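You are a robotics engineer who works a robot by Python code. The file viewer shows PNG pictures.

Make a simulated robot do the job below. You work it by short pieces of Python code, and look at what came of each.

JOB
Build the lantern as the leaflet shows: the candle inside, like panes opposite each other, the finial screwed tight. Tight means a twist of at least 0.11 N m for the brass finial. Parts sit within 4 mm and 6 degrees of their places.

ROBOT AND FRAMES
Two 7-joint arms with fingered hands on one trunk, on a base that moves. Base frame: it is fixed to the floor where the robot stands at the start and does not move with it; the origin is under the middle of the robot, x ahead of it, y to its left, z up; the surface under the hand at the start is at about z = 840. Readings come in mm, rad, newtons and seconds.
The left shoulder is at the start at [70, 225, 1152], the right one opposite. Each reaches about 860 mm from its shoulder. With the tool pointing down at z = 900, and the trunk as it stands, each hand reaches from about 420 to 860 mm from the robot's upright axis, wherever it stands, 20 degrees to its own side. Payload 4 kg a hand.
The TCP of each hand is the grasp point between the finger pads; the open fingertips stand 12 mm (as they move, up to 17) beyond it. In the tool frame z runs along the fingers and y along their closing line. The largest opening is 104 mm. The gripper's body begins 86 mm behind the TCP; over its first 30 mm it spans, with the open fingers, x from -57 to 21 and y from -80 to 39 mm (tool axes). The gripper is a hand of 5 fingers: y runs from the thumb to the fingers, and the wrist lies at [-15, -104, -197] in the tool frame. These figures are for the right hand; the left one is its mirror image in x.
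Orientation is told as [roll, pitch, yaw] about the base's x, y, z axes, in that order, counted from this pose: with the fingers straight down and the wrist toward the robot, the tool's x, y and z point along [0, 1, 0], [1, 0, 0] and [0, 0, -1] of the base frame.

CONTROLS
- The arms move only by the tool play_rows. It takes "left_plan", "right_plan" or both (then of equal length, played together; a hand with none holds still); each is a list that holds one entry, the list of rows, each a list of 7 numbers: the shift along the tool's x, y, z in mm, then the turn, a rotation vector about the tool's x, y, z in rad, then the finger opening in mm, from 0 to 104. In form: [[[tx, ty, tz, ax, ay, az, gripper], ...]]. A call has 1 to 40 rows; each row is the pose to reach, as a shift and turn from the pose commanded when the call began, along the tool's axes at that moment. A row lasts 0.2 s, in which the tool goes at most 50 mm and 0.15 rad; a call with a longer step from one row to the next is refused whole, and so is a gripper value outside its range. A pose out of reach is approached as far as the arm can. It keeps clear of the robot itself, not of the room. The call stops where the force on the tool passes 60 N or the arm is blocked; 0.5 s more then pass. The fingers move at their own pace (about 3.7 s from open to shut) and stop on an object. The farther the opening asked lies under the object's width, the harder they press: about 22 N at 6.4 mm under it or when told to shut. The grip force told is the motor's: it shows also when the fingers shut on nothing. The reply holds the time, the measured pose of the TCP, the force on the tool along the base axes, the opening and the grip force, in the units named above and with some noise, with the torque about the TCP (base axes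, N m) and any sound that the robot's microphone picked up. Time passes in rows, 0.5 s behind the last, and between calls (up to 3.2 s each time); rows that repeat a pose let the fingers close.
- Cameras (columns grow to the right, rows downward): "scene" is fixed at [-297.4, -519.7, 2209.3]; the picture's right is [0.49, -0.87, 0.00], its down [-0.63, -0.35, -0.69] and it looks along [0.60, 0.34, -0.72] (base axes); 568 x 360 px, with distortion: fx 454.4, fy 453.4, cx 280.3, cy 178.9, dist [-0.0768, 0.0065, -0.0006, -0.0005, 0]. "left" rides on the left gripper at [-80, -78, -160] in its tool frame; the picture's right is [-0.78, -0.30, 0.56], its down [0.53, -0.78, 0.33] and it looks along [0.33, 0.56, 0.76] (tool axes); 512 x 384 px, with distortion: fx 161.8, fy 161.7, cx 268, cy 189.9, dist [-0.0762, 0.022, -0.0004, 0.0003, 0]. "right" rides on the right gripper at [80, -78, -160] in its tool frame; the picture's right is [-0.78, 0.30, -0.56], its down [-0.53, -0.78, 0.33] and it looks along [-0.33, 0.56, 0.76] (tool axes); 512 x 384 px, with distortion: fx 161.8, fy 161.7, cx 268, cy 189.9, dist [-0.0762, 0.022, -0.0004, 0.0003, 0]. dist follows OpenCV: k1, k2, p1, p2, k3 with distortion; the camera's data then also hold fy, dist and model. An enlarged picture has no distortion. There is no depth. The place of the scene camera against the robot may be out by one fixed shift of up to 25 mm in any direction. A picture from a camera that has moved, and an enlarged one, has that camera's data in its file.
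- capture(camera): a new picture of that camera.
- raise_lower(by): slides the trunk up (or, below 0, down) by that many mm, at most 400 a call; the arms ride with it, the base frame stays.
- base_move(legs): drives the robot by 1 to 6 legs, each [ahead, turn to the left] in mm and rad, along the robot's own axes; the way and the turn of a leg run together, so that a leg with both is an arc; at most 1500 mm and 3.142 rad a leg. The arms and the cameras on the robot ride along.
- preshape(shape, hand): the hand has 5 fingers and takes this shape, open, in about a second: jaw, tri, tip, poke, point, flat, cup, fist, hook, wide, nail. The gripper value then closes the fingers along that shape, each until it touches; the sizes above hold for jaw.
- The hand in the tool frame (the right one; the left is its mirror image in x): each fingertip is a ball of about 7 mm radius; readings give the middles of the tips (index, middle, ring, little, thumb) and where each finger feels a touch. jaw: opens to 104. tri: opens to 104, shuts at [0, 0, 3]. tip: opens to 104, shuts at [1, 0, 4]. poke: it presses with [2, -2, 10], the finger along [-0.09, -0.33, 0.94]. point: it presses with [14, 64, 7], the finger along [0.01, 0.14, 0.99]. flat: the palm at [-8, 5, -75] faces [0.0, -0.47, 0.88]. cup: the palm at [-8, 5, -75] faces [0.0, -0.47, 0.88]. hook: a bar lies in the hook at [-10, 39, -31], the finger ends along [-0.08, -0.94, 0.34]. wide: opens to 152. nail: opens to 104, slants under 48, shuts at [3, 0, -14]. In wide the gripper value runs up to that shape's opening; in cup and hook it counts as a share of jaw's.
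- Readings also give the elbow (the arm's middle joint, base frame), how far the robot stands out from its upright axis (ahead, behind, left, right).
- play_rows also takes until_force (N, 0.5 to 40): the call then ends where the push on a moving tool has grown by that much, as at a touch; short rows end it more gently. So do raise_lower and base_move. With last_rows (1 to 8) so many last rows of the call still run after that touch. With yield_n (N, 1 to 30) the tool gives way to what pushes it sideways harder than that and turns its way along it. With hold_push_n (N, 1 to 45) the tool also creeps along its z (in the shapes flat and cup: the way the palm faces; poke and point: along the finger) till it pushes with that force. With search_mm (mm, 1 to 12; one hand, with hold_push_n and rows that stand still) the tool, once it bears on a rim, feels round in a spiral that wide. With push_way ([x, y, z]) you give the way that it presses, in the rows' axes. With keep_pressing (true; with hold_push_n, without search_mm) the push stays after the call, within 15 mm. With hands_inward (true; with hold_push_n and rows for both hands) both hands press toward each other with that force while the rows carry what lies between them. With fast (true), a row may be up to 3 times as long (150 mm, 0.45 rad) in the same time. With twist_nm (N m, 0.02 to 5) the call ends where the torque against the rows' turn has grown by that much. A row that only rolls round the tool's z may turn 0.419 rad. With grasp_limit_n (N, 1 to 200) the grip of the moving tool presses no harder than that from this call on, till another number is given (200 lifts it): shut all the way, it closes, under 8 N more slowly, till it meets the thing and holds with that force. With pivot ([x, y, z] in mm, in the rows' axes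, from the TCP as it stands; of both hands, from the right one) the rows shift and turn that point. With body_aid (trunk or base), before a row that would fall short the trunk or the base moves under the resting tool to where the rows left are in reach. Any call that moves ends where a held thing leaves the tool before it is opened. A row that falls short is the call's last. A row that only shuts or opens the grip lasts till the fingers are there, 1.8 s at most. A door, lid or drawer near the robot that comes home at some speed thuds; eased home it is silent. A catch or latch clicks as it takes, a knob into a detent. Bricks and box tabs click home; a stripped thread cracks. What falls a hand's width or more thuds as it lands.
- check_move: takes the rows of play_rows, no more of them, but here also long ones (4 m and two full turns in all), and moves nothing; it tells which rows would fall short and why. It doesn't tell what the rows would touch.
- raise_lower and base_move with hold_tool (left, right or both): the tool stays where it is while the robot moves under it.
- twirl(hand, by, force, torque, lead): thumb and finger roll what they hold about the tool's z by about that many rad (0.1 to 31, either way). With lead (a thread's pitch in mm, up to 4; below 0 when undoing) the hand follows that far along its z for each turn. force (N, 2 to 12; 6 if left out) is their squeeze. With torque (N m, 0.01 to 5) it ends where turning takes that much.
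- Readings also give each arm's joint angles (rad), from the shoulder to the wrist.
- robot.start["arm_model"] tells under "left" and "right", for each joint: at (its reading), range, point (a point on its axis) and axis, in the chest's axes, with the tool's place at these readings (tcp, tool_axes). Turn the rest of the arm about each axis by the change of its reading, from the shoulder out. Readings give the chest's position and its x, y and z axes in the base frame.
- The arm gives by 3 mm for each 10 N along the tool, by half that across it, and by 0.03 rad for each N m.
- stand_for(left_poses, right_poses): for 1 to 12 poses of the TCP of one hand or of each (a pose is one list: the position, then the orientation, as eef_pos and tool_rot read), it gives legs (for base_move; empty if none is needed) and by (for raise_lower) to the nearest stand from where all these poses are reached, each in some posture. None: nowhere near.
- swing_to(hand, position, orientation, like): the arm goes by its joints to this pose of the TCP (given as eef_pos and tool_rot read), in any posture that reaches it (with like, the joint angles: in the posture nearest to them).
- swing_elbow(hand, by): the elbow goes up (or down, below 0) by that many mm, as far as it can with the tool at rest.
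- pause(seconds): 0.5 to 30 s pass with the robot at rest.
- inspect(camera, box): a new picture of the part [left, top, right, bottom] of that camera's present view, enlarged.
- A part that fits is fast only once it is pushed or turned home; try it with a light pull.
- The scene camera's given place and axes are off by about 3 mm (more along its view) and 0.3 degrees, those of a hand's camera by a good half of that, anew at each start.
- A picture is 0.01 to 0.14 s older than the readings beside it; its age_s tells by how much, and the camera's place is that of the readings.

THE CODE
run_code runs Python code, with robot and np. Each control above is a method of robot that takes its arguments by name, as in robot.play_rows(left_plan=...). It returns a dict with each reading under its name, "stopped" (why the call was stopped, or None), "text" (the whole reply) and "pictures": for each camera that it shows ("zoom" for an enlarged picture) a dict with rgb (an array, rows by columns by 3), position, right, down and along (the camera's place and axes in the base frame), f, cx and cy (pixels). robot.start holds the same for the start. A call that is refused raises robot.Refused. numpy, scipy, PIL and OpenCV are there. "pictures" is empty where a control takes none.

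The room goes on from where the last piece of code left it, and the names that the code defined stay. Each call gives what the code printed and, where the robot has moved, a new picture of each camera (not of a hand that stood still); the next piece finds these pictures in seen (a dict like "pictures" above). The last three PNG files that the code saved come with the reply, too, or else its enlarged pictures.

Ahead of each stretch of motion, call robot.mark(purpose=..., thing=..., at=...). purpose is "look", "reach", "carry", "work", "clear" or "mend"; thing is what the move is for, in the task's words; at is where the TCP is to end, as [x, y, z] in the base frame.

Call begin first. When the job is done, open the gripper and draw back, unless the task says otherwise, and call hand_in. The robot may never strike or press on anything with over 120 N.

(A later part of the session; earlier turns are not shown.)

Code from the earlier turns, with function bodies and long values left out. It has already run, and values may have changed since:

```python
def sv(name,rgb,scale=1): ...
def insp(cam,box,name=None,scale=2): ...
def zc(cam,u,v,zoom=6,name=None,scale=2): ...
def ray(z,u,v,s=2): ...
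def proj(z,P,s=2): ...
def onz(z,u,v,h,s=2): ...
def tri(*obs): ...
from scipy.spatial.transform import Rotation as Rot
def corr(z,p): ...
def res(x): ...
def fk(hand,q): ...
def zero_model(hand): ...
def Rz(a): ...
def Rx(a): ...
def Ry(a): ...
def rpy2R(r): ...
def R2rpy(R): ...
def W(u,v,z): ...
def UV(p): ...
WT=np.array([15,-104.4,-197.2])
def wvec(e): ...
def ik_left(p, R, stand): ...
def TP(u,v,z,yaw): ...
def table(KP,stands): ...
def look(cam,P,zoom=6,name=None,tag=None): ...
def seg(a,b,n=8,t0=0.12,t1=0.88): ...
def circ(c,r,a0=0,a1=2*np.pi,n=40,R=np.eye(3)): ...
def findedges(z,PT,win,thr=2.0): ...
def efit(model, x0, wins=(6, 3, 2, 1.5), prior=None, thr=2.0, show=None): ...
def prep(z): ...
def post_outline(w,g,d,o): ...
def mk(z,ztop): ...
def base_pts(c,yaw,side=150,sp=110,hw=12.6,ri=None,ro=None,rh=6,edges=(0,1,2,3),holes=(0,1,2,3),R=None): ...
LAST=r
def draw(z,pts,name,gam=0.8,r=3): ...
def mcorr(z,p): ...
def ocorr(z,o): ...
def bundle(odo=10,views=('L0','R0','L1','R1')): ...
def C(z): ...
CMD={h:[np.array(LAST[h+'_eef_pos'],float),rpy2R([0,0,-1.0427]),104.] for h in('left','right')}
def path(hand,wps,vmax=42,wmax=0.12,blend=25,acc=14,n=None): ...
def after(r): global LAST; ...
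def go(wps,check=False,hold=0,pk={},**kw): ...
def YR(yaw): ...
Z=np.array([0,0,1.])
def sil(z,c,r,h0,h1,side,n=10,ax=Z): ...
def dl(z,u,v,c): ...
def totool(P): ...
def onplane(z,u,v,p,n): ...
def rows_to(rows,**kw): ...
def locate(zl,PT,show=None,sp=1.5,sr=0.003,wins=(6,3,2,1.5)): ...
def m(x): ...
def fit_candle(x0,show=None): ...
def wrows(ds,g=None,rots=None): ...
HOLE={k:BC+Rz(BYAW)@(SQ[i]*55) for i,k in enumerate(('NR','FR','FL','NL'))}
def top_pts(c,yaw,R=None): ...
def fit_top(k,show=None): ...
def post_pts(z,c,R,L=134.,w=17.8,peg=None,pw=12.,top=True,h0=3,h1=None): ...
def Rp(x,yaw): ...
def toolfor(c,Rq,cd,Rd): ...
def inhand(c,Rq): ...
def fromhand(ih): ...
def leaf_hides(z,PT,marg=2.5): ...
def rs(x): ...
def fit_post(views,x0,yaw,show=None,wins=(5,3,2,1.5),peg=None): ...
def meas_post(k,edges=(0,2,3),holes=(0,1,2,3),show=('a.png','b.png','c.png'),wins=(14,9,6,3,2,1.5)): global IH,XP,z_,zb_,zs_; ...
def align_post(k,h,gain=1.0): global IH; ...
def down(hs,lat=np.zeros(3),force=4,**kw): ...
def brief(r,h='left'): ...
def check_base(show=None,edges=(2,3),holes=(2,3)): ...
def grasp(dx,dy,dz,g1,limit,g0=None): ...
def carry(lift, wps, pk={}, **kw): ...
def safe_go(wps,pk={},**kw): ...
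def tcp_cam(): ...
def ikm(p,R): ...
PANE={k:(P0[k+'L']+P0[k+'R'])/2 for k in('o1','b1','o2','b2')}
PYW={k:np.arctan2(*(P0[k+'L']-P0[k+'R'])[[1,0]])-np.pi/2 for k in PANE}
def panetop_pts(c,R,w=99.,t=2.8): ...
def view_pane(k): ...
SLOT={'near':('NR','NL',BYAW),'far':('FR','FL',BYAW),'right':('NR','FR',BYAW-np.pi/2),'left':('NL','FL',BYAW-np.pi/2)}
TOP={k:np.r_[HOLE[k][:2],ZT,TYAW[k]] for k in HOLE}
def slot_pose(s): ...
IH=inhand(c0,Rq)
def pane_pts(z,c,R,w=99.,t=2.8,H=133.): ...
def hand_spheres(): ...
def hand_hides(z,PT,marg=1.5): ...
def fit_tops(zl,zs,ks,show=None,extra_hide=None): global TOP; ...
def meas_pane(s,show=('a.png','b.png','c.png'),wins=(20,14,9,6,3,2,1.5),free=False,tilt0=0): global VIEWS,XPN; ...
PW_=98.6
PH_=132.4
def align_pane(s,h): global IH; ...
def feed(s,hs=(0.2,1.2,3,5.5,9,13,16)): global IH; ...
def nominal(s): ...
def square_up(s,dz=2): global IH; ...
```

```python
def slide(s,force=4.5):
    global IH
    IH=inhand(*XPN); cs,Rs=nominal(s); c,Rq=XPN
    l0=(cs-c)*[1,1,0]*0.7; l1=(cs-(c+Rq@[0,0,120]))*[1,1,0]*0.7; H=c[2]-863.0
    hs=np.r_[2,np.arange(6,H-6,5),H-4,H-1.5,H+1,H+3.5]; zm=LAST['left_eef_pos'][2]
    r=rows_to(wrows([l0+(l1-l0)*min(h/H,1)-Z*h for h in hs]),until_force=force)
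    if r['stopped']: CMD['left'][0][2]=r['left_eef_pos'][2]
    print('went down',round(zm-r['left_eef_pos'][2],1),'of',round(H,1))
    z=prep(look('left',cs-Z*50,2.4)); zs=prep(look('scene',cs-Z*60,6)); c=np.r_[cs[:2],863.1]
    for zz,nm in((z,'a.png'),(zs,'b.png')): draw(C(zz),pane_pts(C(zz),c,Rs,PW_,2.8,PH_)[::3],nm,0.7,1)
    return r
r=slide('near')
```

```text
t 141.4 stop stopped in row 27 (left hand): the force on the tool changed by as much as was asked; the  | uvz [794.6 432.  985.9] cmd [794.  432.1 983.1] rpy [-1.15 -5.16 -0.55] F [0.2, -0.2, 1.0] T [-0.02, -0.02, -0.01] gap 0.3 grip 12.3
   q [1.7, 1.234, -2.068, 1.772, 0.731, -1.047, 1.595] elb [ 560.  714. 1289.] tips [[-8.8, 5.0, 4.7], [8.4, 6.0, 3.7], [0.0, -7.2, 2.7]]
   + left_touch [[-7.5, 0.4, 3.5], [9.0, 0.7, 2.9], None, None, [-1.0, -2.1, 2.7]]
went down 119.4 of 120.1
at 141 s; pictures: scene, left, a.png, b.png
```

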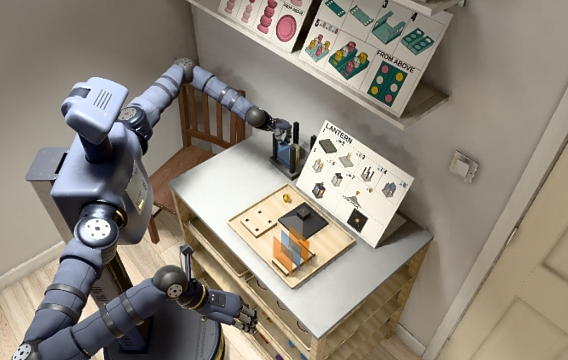

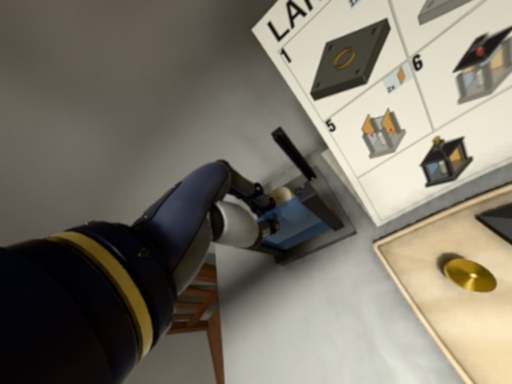

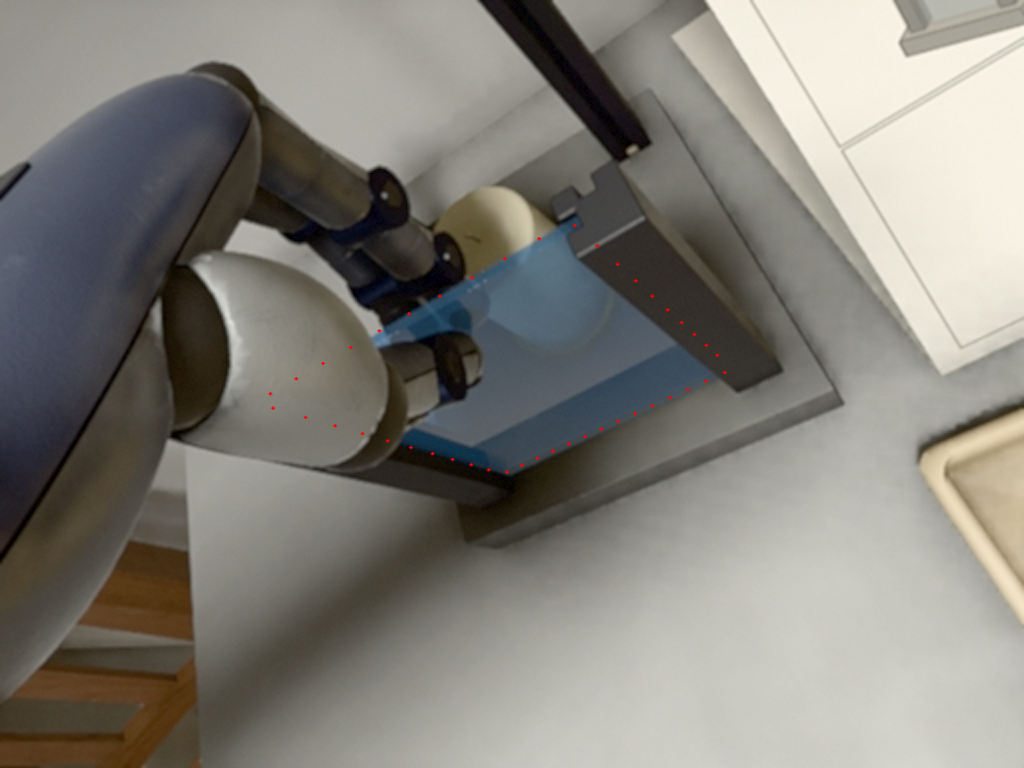

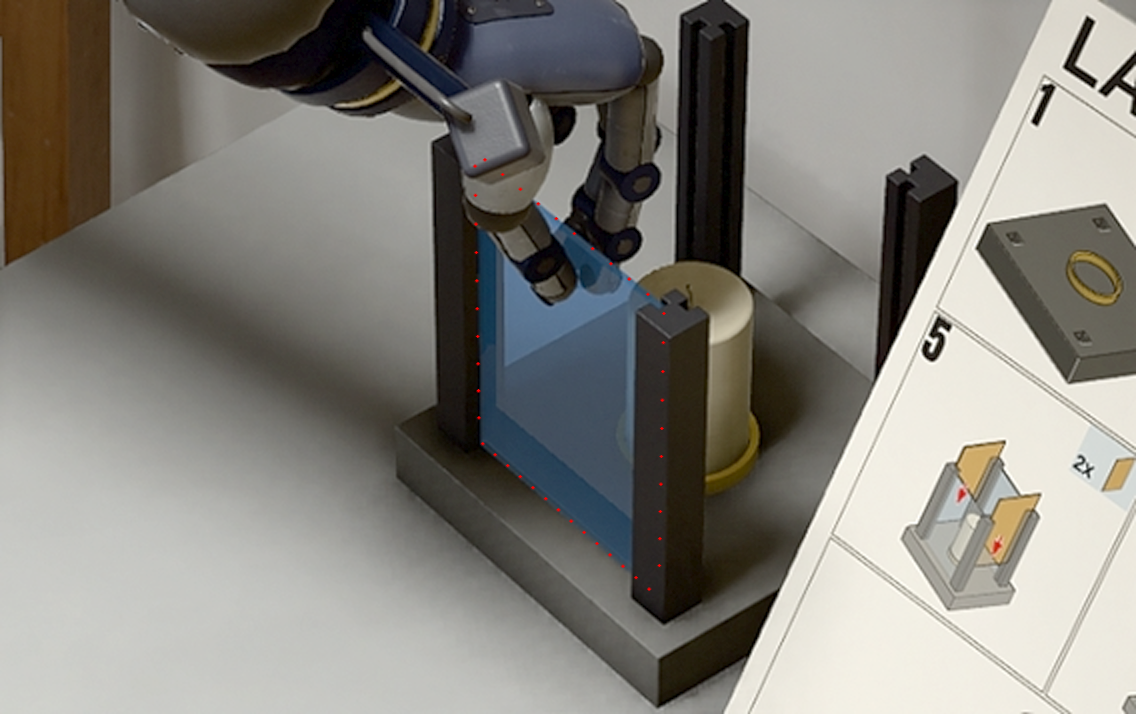

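```python
p,R,_=CMD['left']
robot.mark(purpose="clear",thing="blue pane",at=(p+Z*60).tolist())
r=rows_to([[0,0,0,0,0,0,16]])
robot.mark(purpose="reach",thing="blue pane",at=(PANE['b1']-Z*9).tolist())
r=safe_go([(p+Z*60,None,16),(PANE['b1']+W(8,10,50),YR(-0.8),12.5),(PANE['b1']+W(-0.3,0,17),)],pk=dict(blend=25,acc=11))
z,zs=view_pane('b1'); check_base(['c.png'],holes=())
```

```text
t 142.9 stop - | uvz [794.7 431.9 985.4] cmd [794.  432.1 985.9] rpy [-1.15 -5.16 -0.55] F [0.3, 0.1, 0.5] T [-0.01, -0.01, 0.0] gap 16.0 grip 0.1
   q [1.7, 1.234, -2.068, 1.772, 0.73, -1.047, 1.595] elb [ 560.  714. 1289.] tips [[-7.8, 14.6, 3.6], [8.0, 14.6, 4.5], [0.4, -16.7, 3.5]]
   + left_mean force [-0.01, 0.15, 0.56]
t 146.6 stop - | uvz [502.2  65.6 990.5] cmd [504.3  65.4 992.4] rpy [ 0.06  0.06 -0.55] F [0.0, 0.2, -1.0] T [0.02, 0.01, -0.01] gap 13.0 grip 0.0
   q [1.567, 0.068, -1.852, 1.433, 1.044, -1.616, 2.115] elb [ 520.  354. 1274.] tips [[-7.7, 12.7, 3.9], [8.6, 14.2, 4.0], [-0.6, -13.5, 3.3]]
pane - tcp (uvz) [  0.6   0.2 -11.8]
base shift [-0.39  0.09  0.  ] 0.07 (0.059012472124549215, 48)
at 147 s; pictures: scene, left, a.png, b.png, c.png
```

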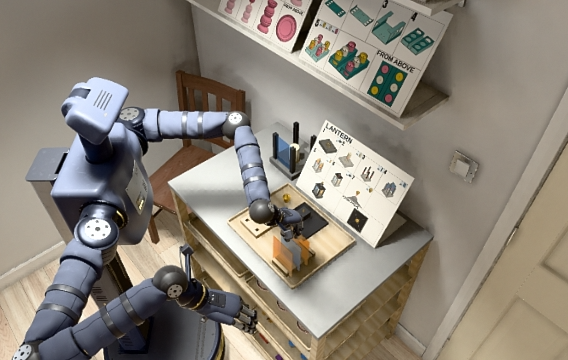

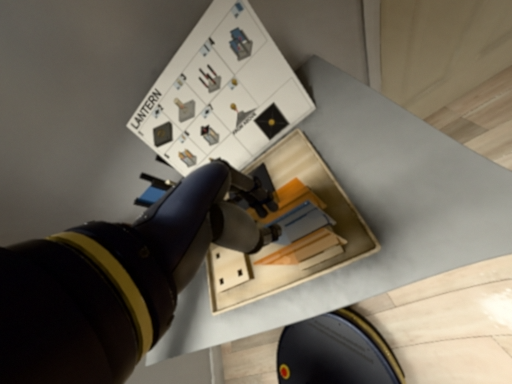

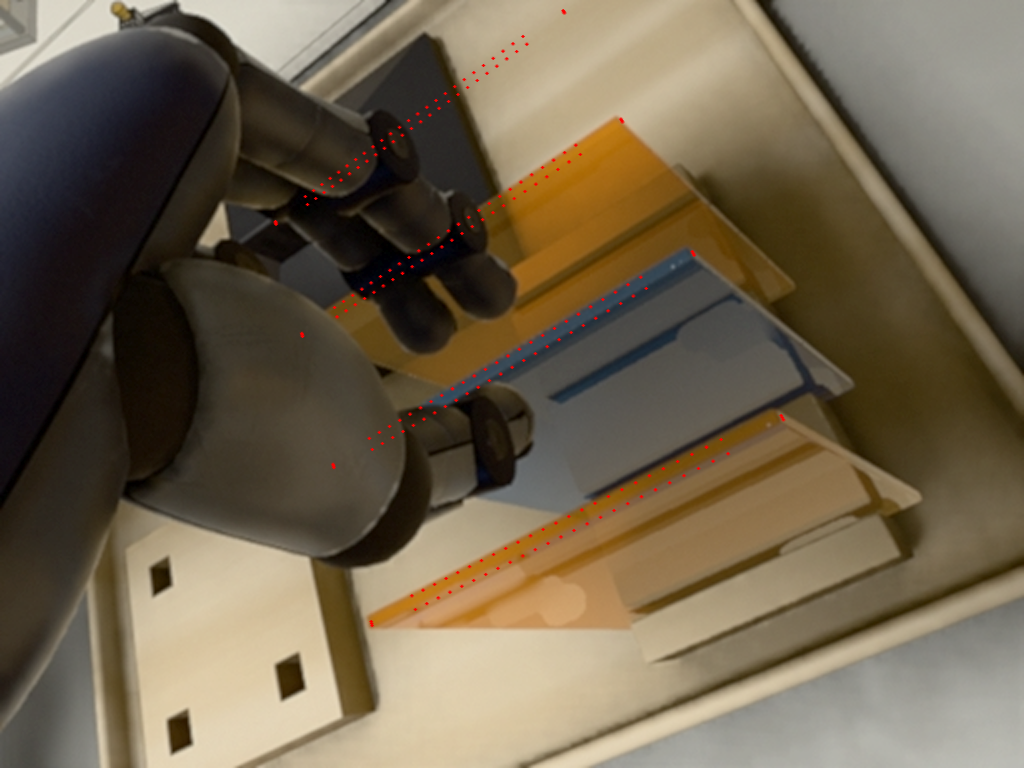

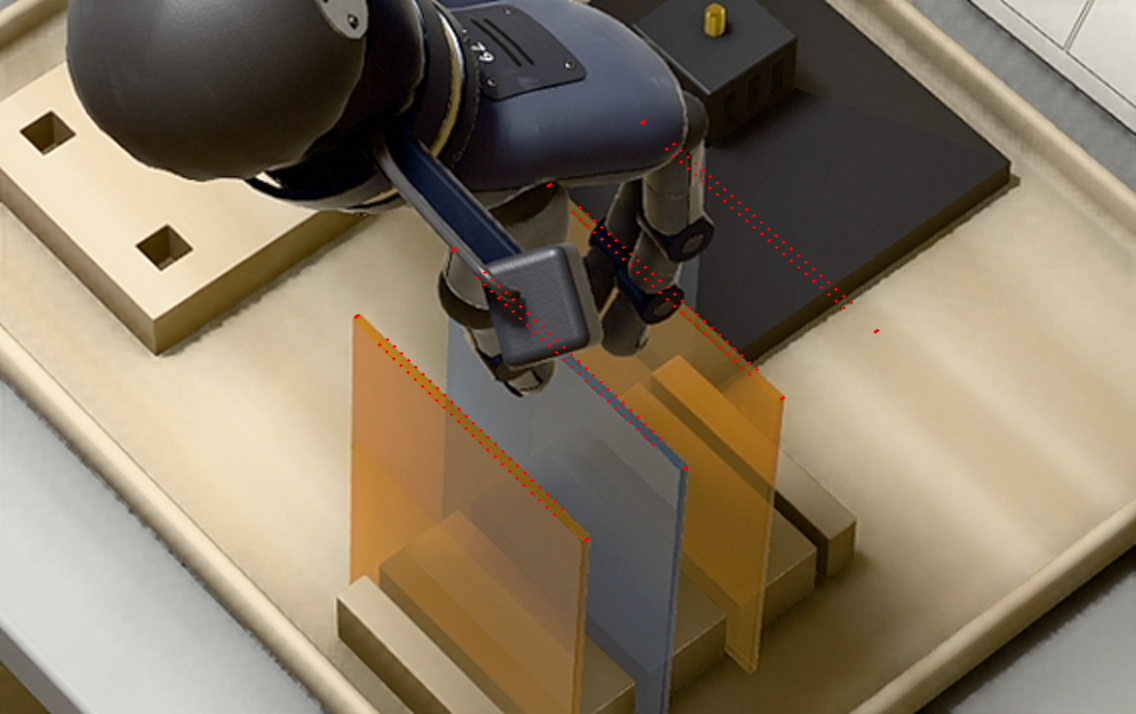

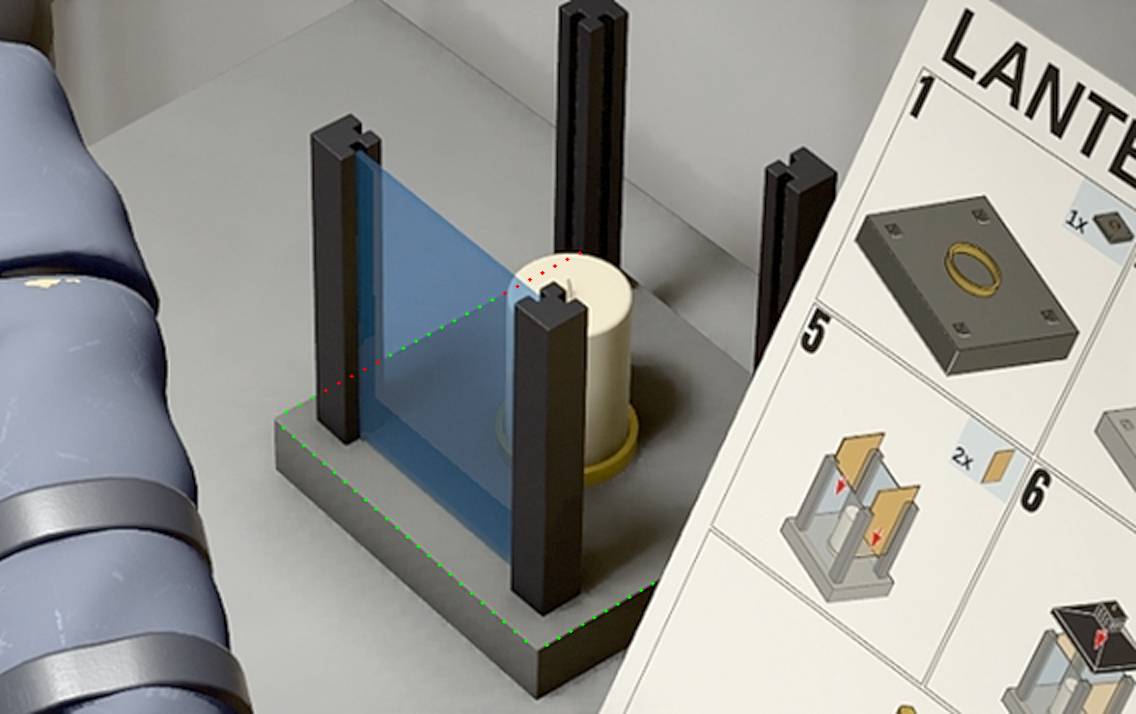

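```python
r=grasp(0,0.2,25.5,0,12)
z=prep(look('left',PANE['b1']-Z*40,3)); draw(C(z),None,'a.png',0.7)
def pane_target(k,s,h,tilt=3.5):
    global IH
    c0=PANE[k]-Z*PH_+Z*2; Rq=Rz(PYW[k])
    D=Rot.from_rotvec(Rq[:,1]*np.radians(tilt)).as_matrix(); pv=c0+Z*118; c0=pv+D@(c0-pv); Rq=D@Rq
    IH=inhand(c0,Rq); cs,Rs=nominal(s); return toolfor(c0,Rq,cs+Z*h,Rs)
pt,Rt=pane_target('b1','far',8); print(UV(pt),'wrist',UV(pt+Rt@WT))
```

```text
t 149.0 stop - | uvz [504.4  65.8 965.7] cmd [504.5  65.4 966.9] rpy [-0.06  0.06 -0.55] F [0.8, -0.7, -0.1] T [0.01, -0.02, -0.01] gap 1.3 grip 12.3
   q [1.522, 0.061, -1.873, 1.407, 1.007, -1.588, 2.128] elb [ 520.  350. 1260.] tips [[-8.8, 5.8, 3.6], [8.8, 6.3, 2.9], [-0.4, -7.2, 2.0]]
   + left_mean force [-0.12, -0.06, 0.41]
   + left_touch [[-8.7, 1.1, 3.9], [8.5, 1.7, 3.0], None, None, [-0.7, -2.3, 2.1]]
[ 905.252  429.52  1127.687] wrist [ 789.764  449.533 1318.144]
at 149 s; pictures: scene, left, a.png
```

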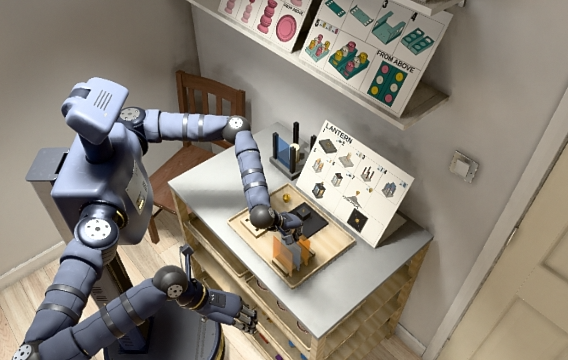

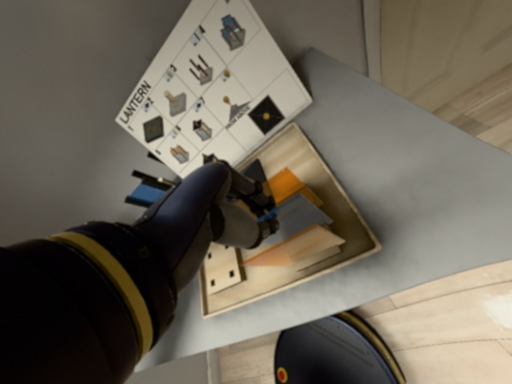

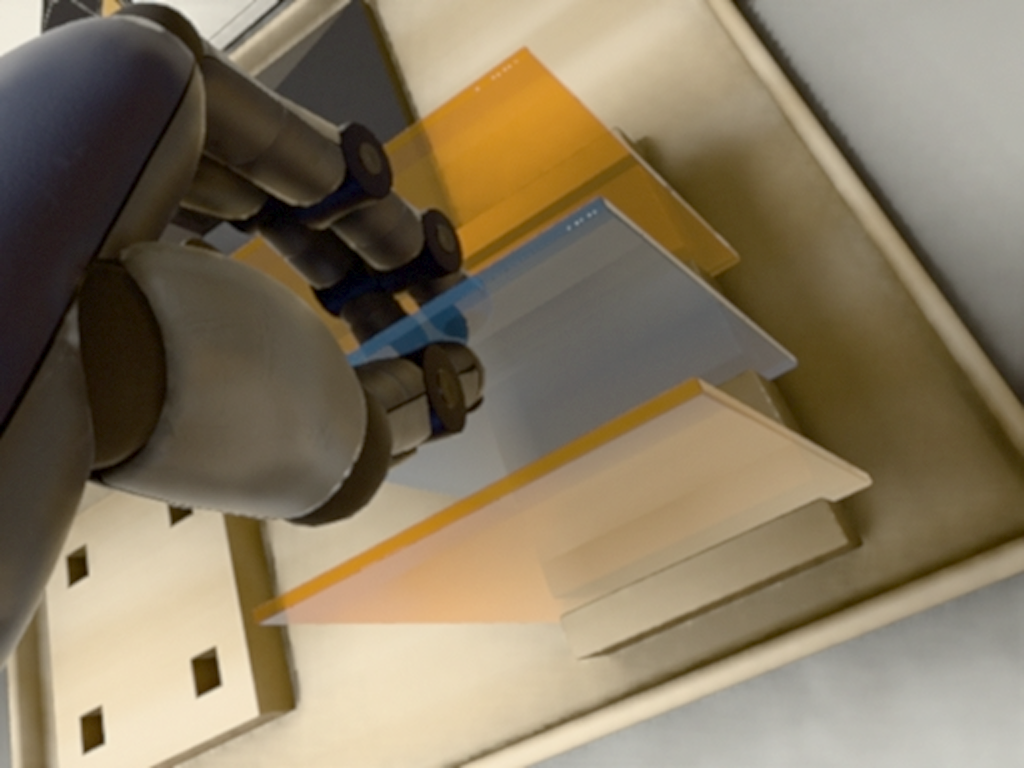

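```python
robot.mark(purpose="carry",thing="blue pane",at=(pt-Z*142).tolist())
p=CMD['left'][0]
r=carry((3,9,17),[(p+Z*70,),(W(509,190,1110),),(W(720,428,1143),Rt),(W(805,430,1140),),(pt+Z*1,)],pk=dict(blend=30,vmax=34,acc=7))
meas_pane('far')
```

```text
t 154.9 stop - | uvz [ 905.7  429.  1128.5] cmd [ 905.3  429.5 1128.7] rpy [ 0.34 -3.44 -2.55] F [1.2, 0.3, -0.7] T [0.02, -0.01, -0.01] gap 0.0 grip 12.3
   q [1.836, 1.084, -1.857, 1.278, 1.136, -1.11, 0.965] elb [ 577.  675. 1317.] tips [[-8.8, 5.8, 3.6], [8.8, 6.3, 2.9], [0.2, -7.1, 2.8]]
   + left_touch [[-7.9, 1.0, 4.0], [9.6, 1.2, 3.4], None, None, [0.3, -1.8, 2.8]]
cam [ 0.8  0.9 -0.2 -2.7  1.2  0.4] ztop 998.1 {'NR': ([-0.21, 0.29], 0.9), 'FR': ([0.4, 0.09], 0.1), 'FL': ([0.23, 0.44], -0.3), 'NL': ([-0.11, 0.71], -0.9)} (0.14352961824419636, 668)
ends (across, along, up) [2.48 3.94 4.88] [2.27 3.93 5.53] rot [ 0.38 -0.07  0.12] span 101.34 (0.2070085883806171, 303)
at 155 s; pictures: scene, left, a.png, b.png, c.png
```

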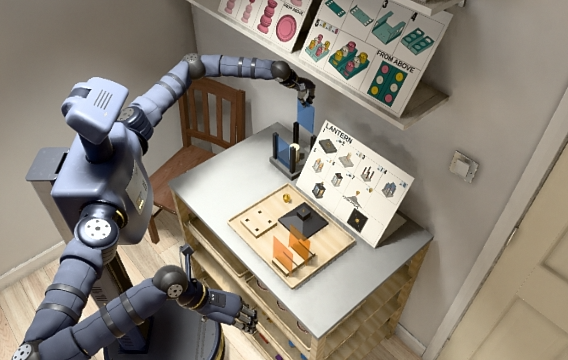

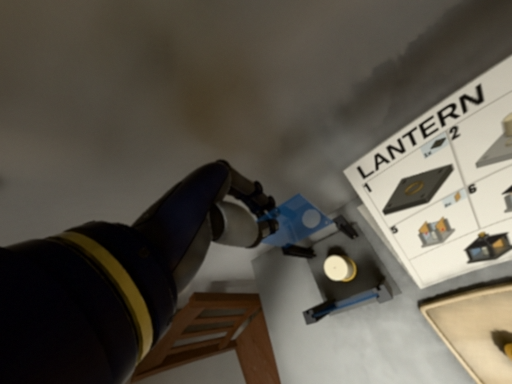

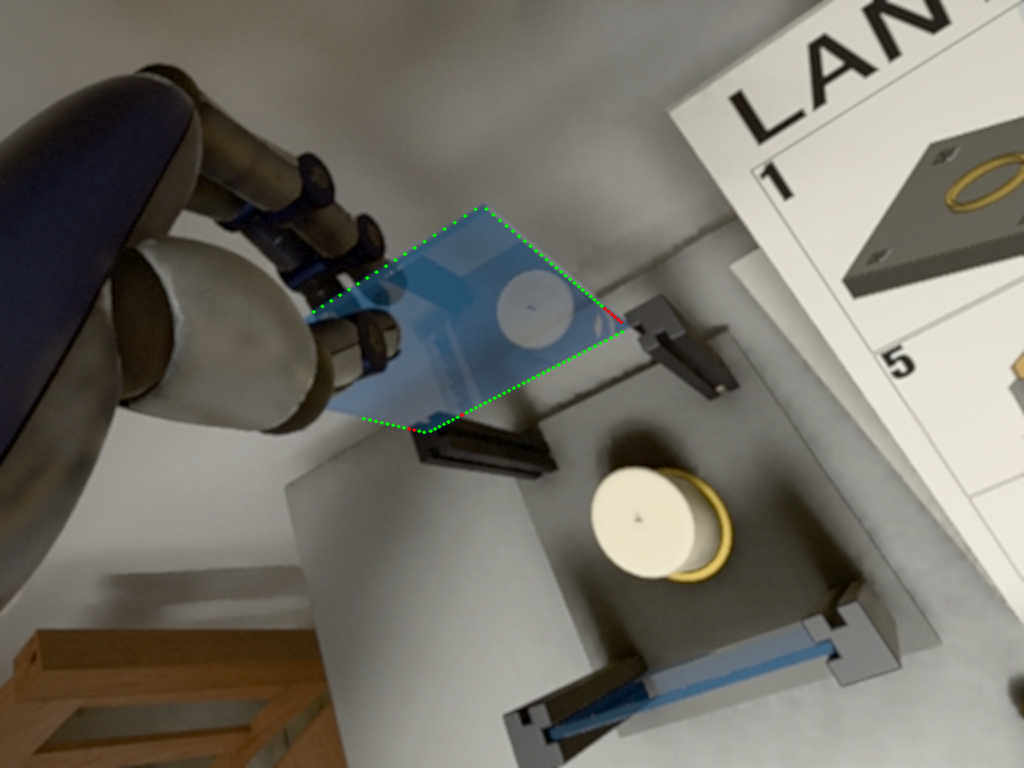

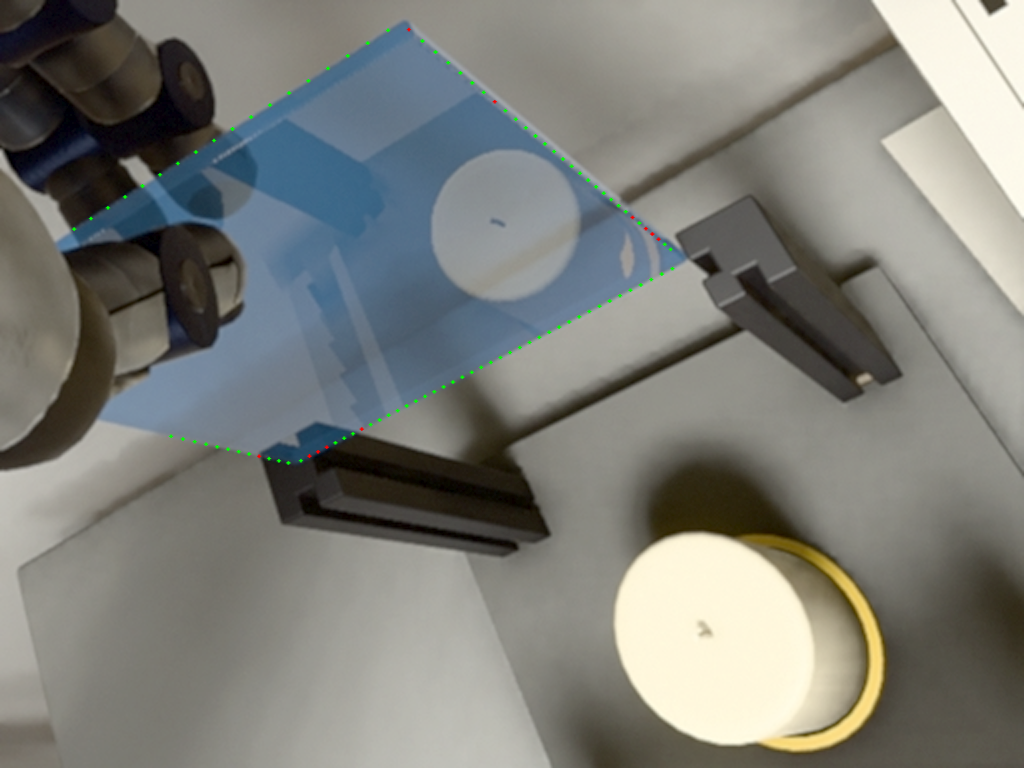

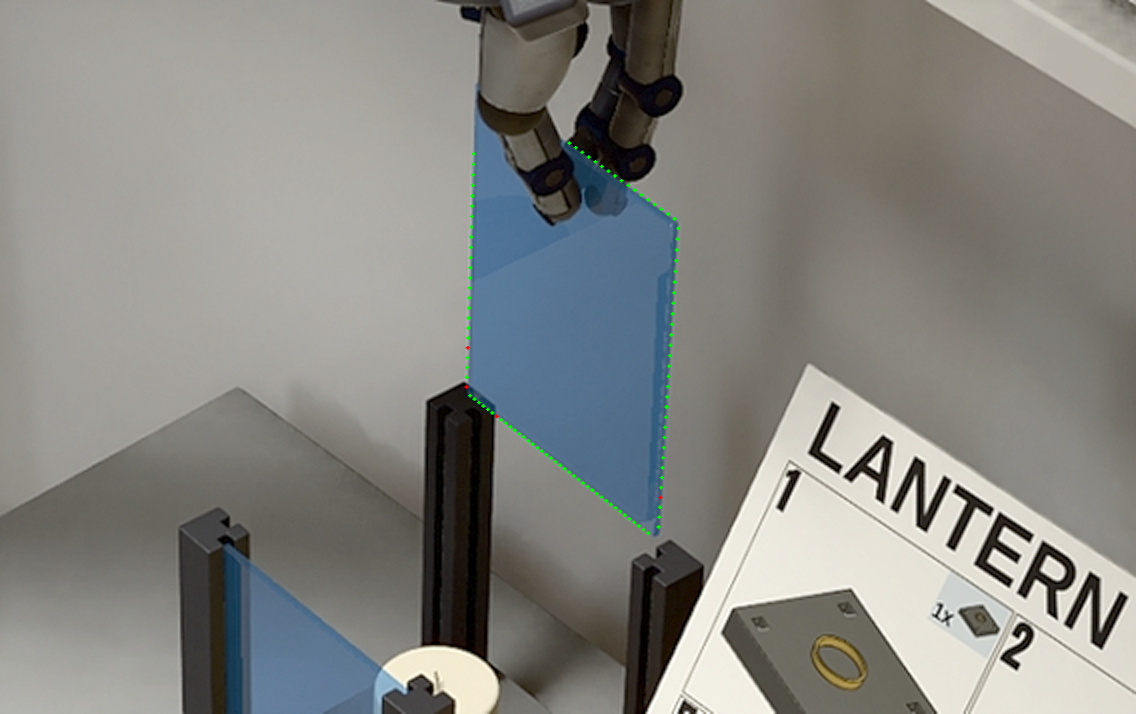

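```python
def meas_pane(s,show=('a.png','b.png','c.png'),wins=(20,14,9,6,3,2,1.5)):
    global XPN,VIEWS
    c,Rq=fromhand(IH)
    zb=prep(look('left',c+Z*30,2.2)); z=prep(look('left',c,4.2)); zs=prep(look('scene',c+Z*45,6))
    zl,zs=fit_tops([zb,z],zs,list(TOP)); VIEWS=zl+[zs]
    M=[~hand_hides(v,pane_pts(v,c,Rq),3)&~leaf_hides(v,pane_pts(v,c,Rq),5) for v in VIEWS]
    for m in M[:2]: m[40:70]=False
    RR=lambda x:Rot.from_rotvec(x[3:6]).as_matrix()@Rq
    x,sd,q=efit(lambda x:[(v,pane_pts(v,x[:3],RR(x),PW_,2.8,PH_)[m]) for v,m in zip(VIEWS,M)],np.r_[c,0,0,0],wins=wins,show=show,thr=3,prior=lambda x:np.r_[(x[2]-c[2])/1.0])
    XPN=(x[:3],RR(x)); cs,Rs,span=slot_pose(s)
    ends=[Rs.T@(XPN[0]+XPN[1]@[0,sy*49.5,0]-cs)-[0,sy*49.5,0] for sy in(-1,1)]
    print('ends (across, along, up)',ends[0].round(2),ends[1].round(2),'rot',np.degrees(Rot.from_matrix(Rs.T@XPN[1]).as_rotvec()).round(2),'span',round(span,2),q,sd[:3])
meas_pane('far',show=(None,'b.png','c.png'))
```

```text
cam [ 0.8  0.9 -0.2 -2.8  1.1  0.5] ztop 998.1 {'NR': ([-0.21, 0.28], 0.9), 'FR': ([0.4, 0.09], 0.1), 'FL': ([0.23, 0.46], -0.4), 'NL': ([-0.12, 0.71], -0.9)} (0.1480957209019525, 669)
ends (across, along, up) [2.34 3.28 5.37] [2.03 3.28 5.74] rot [ 0.21 -0.13  0.18] span 101.36 (0.13144424660919932, 247) [0.068 0.075 0.095]
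at 155 s; pictures: b.png, c.png
```

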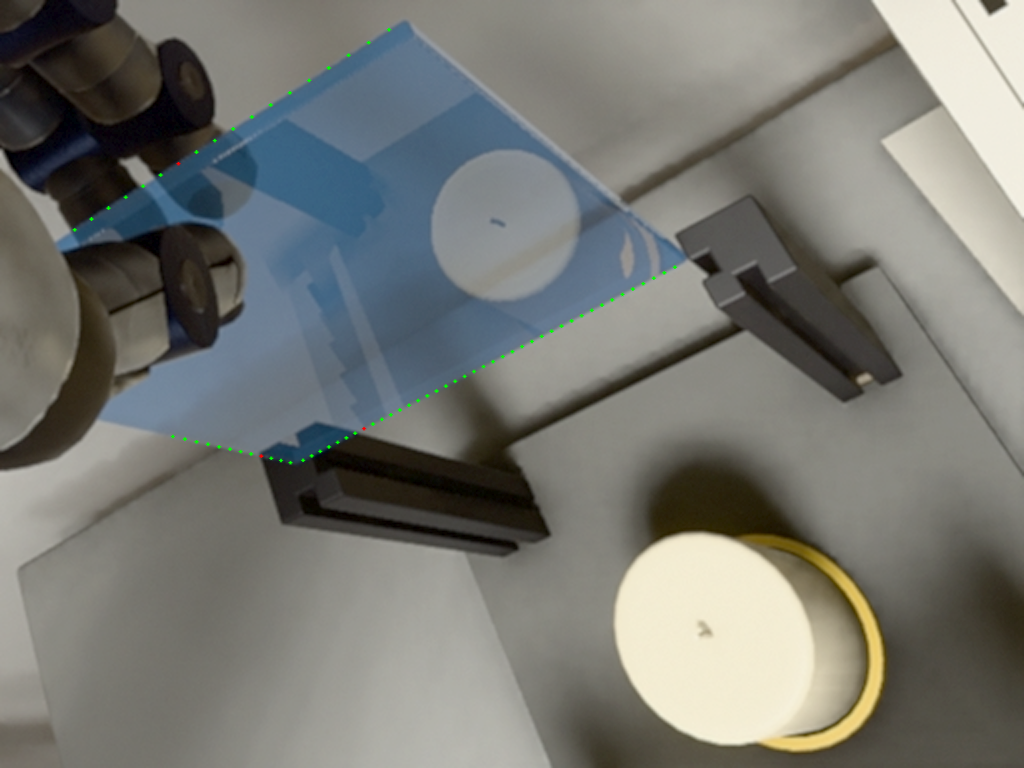

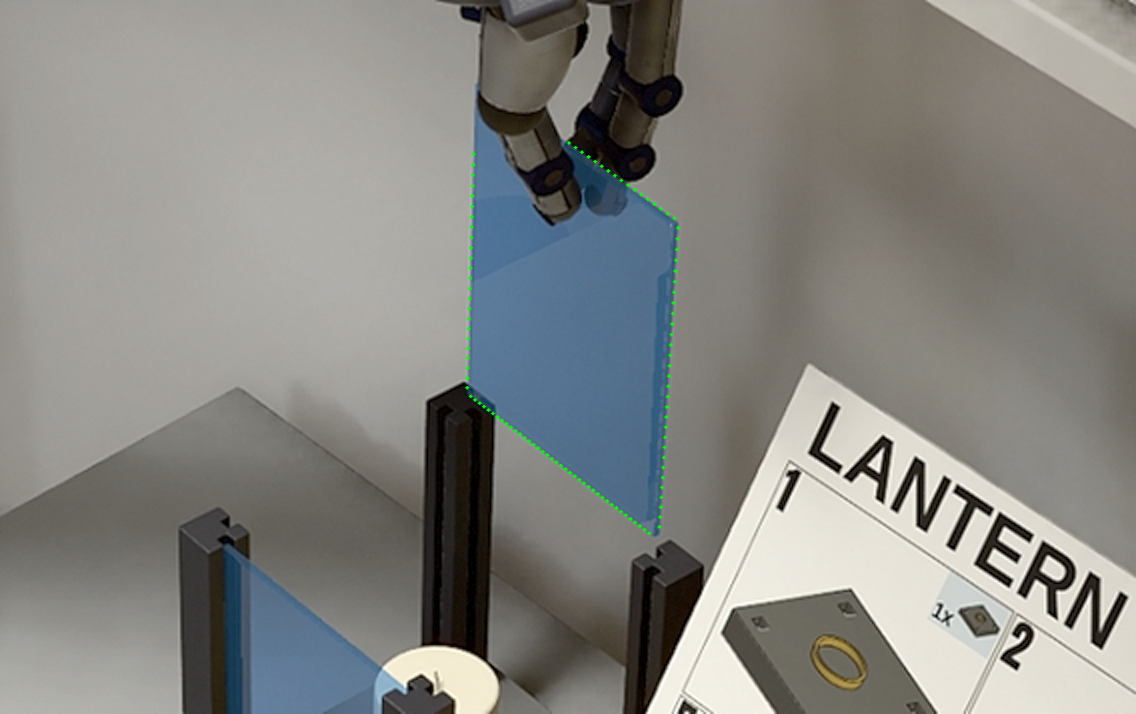

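```python
r=align_pane('far',2.0); meas_pane('far',show=(None,'b.png','c.png'),wins=(14,10,6,3,2,1.5))
```

```text
t 155.6 stop - | uvz [ 904.3  427.6 1125.4] cmd [ 903.2  426.8 1125.1] rpy [-0.11 -3.15 -2.55] F [0.2, -0.7, -0.6] T [0.01, 0.01, 0.03] gap 0.0 grip 12.1
   q [1.831, 1.084, -1.855, 1.281, 1.14, -1.107, 0.974] elb [ 575.  671. 1318.] tips [[-8.8, 5.8, 3.6], [8.8, 6.3, 2.9], [0.2, -7.1, 2.8]]
   + left_touch [[-7.8, 1.0, 4.0], [9.4, 1.5, 3.2], None, None, [0.1, -2.2, 3.1]]
cam [ 1.1  0.8 -1.  -1.3  0.2  0.3] ztop 997.9 {'NR': ([-0.33, 0.13], 1.0), 'FR': ([0.28, -0.02], 0.1), 'FL': ([0.42, 0.32], -0.9), 'NL': ([-0.27, 0.59], -0.8)} (0.1512686823496603, 681)
ends (across, along, up) [0.09 0.15 3.4 ] [-0.53  0.15  3.45] rot [0.03 0.12 0.36] span 101.35 (0.10658417010892862, 247) [0.064 0.069 0.091]
at 156 s; pictures: scene, b.png, c.png
```

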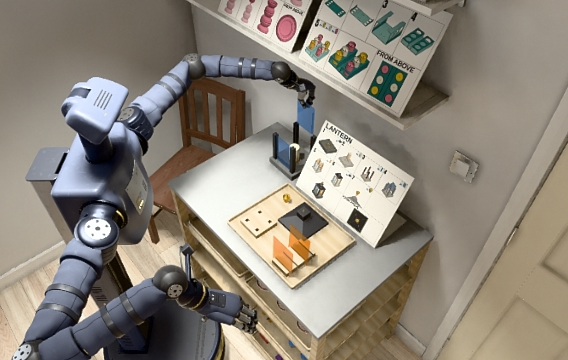

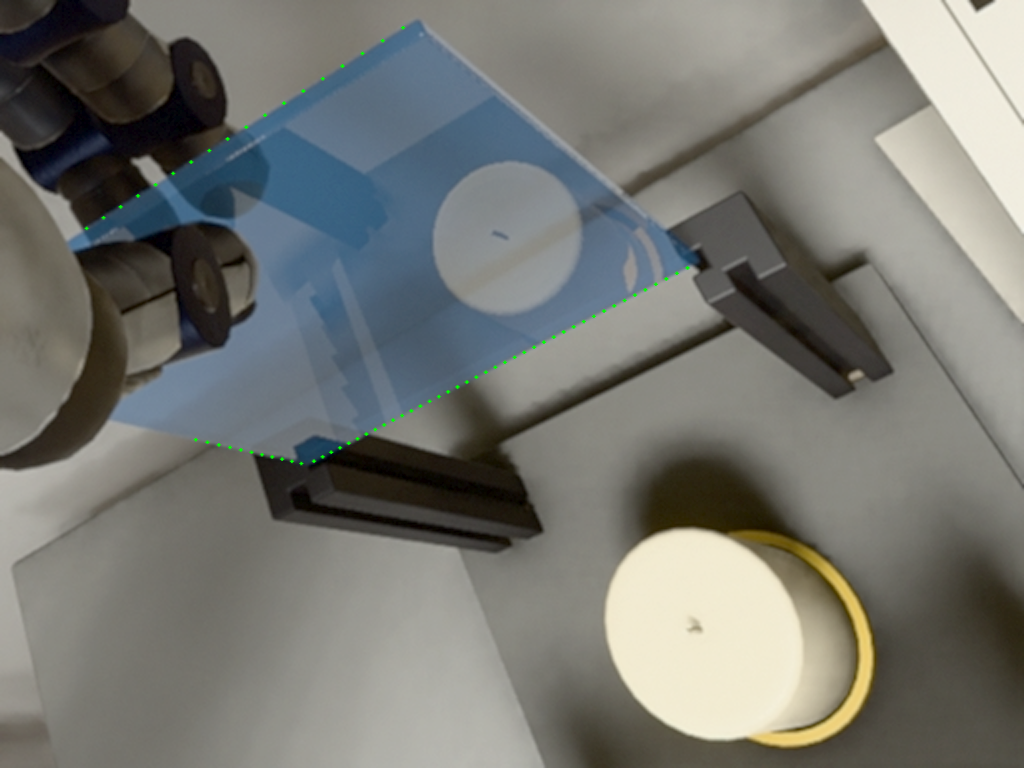

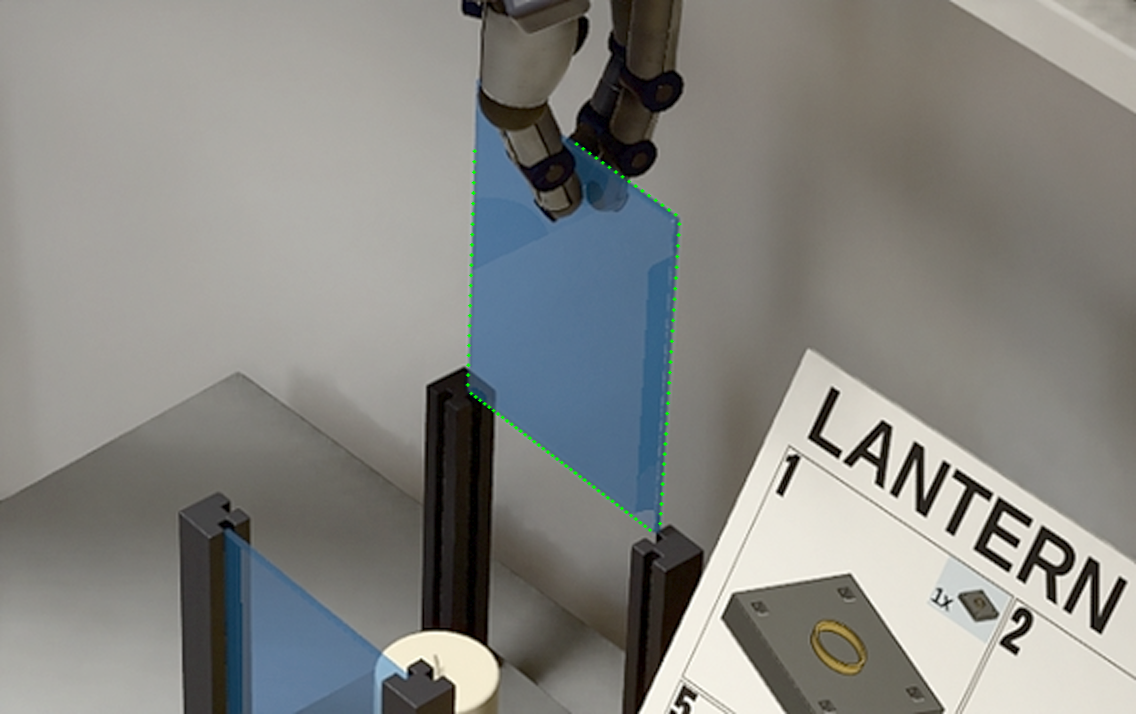

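```python
r=feed('far',(0.8,2,3.5,5.5,9,13,16)); meas_pane('far',show=(None,'b.png','c.png'),wins=(10,6,3,2,1.5))
```

```text
t 157.3 stop - | uvz [ 903.3  427.4 1108.3] cmd [ 903.4  426.7 1109.1] rpy [-0.11 -3.15 -2.55] F [0.9, 0.0, -1.7] T [-0.01, 0.0, -0.01] gap 0.0 grip 11.7
   q [1.831, 1.084, -1.904, 1.286, 1.14, -1.066, 1.004] elb [ 578.  672. 1317.] tips [[-8.8, 5.8, 3.6], [8.8, 6.3, 2.9], [0.2, -7.1, 2.8]]
   + left_touch [[-7.6, 1.5, 4.2], [8.9, 0.9, 3.3], None, None, [-0.4, -1.1, 2.8]]
went down 17.1
cam [ 1.6  1.   0.4 -0.4 -0.  -0.3] ztop 997.95 {'NR': ([-0.38, 0.08], 1.1), 'FR': ([0.21, -0.04], 0.1), 'FL': ([0.29, 0.28], -0.7), 'NL': ([-0.29, 0.6], -1.2)} (0.15274276860989577, 675)
ends (across, along, up) [  0.36   0.67 -12.65] [ -0.11   0.67 -12.43] rot [ 0.13 -0.25  0.27] span 101.32 (0.10539474343351446, 235) [0.073 0.083 0.1  ]
at 157 s; pictures: scene, left, b.png, c.png
```

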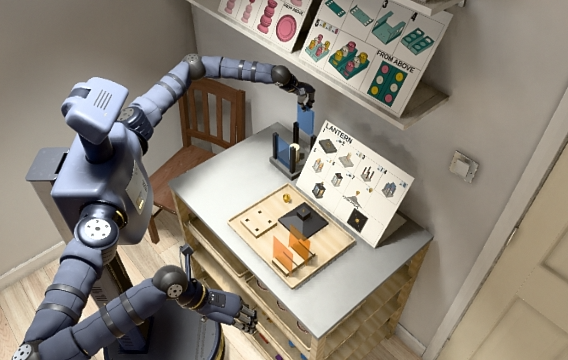

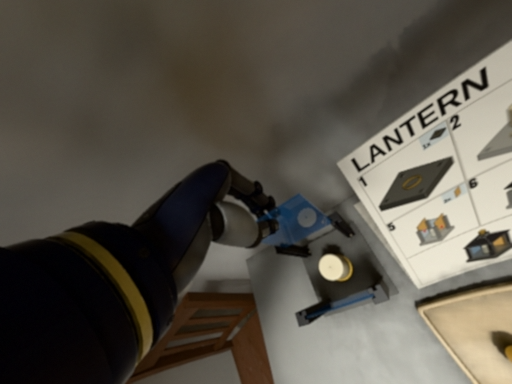

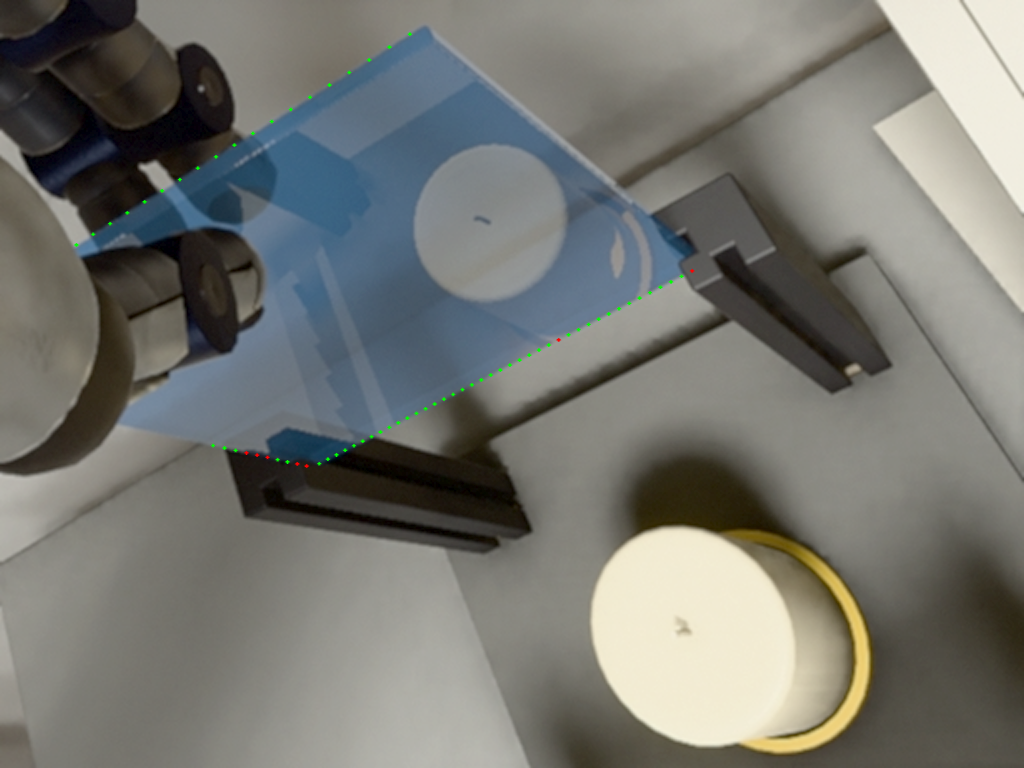

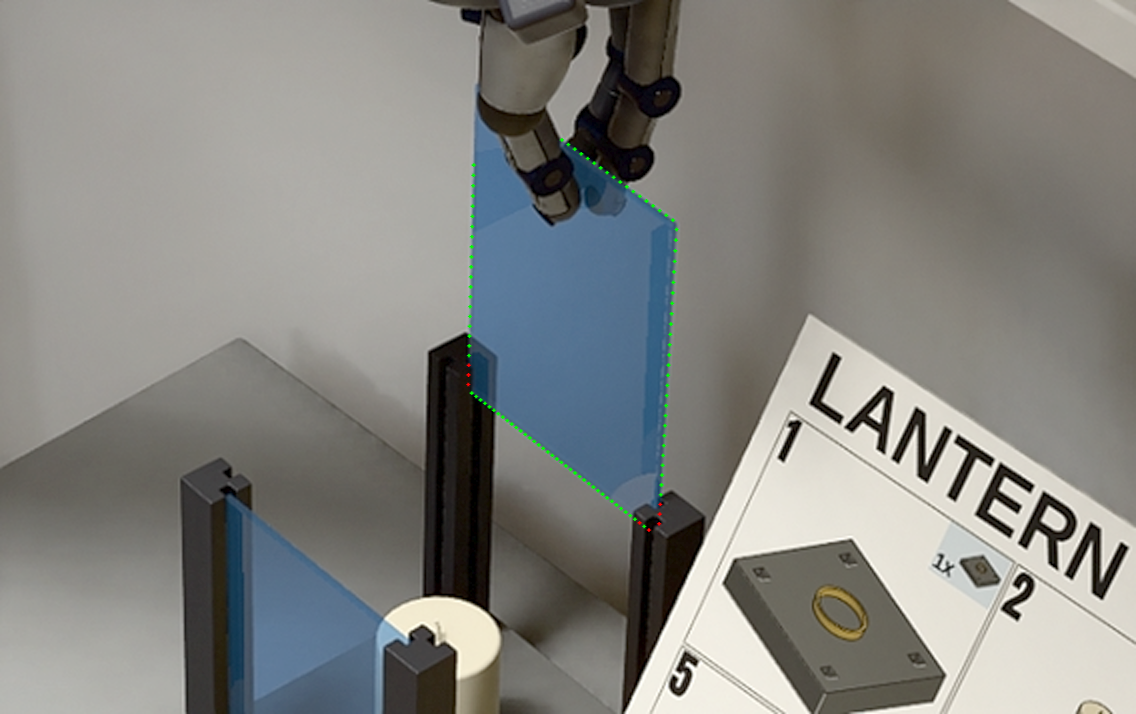

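```python
r=slide('far')
```

```text
t 163.7 stop stopped in row 28 (left hand): the force on the tool changed by as much as was asked; the  | uvz [903.  426.8 986.3] cmd [903.7 426.5 983.2] rpy [-0.11 -3.15 -2.44] F [0.0, 1.0, 1.1] T [0.01, 0.01, 0.03] gap 0.0 grip 12.1
   q [1.588, 1.04, -1.946, 1.227, 1.021, -0.838, 1.185] elb [ 583.  655. 1275.] tips [[-8.3, 4.9, 3.7], [9.3, 5.9, 5.0], [0.2, -7.1, 2.8]]
   + left_touch [[-8.6, 0.9, 3.5], [9.2, 1.2, 4.2], None, None, [0.0, -1.7, 3.0]]
went down 122.0 of 122.4
at 164 s; pictures: scene, left, a.png, b.png
```

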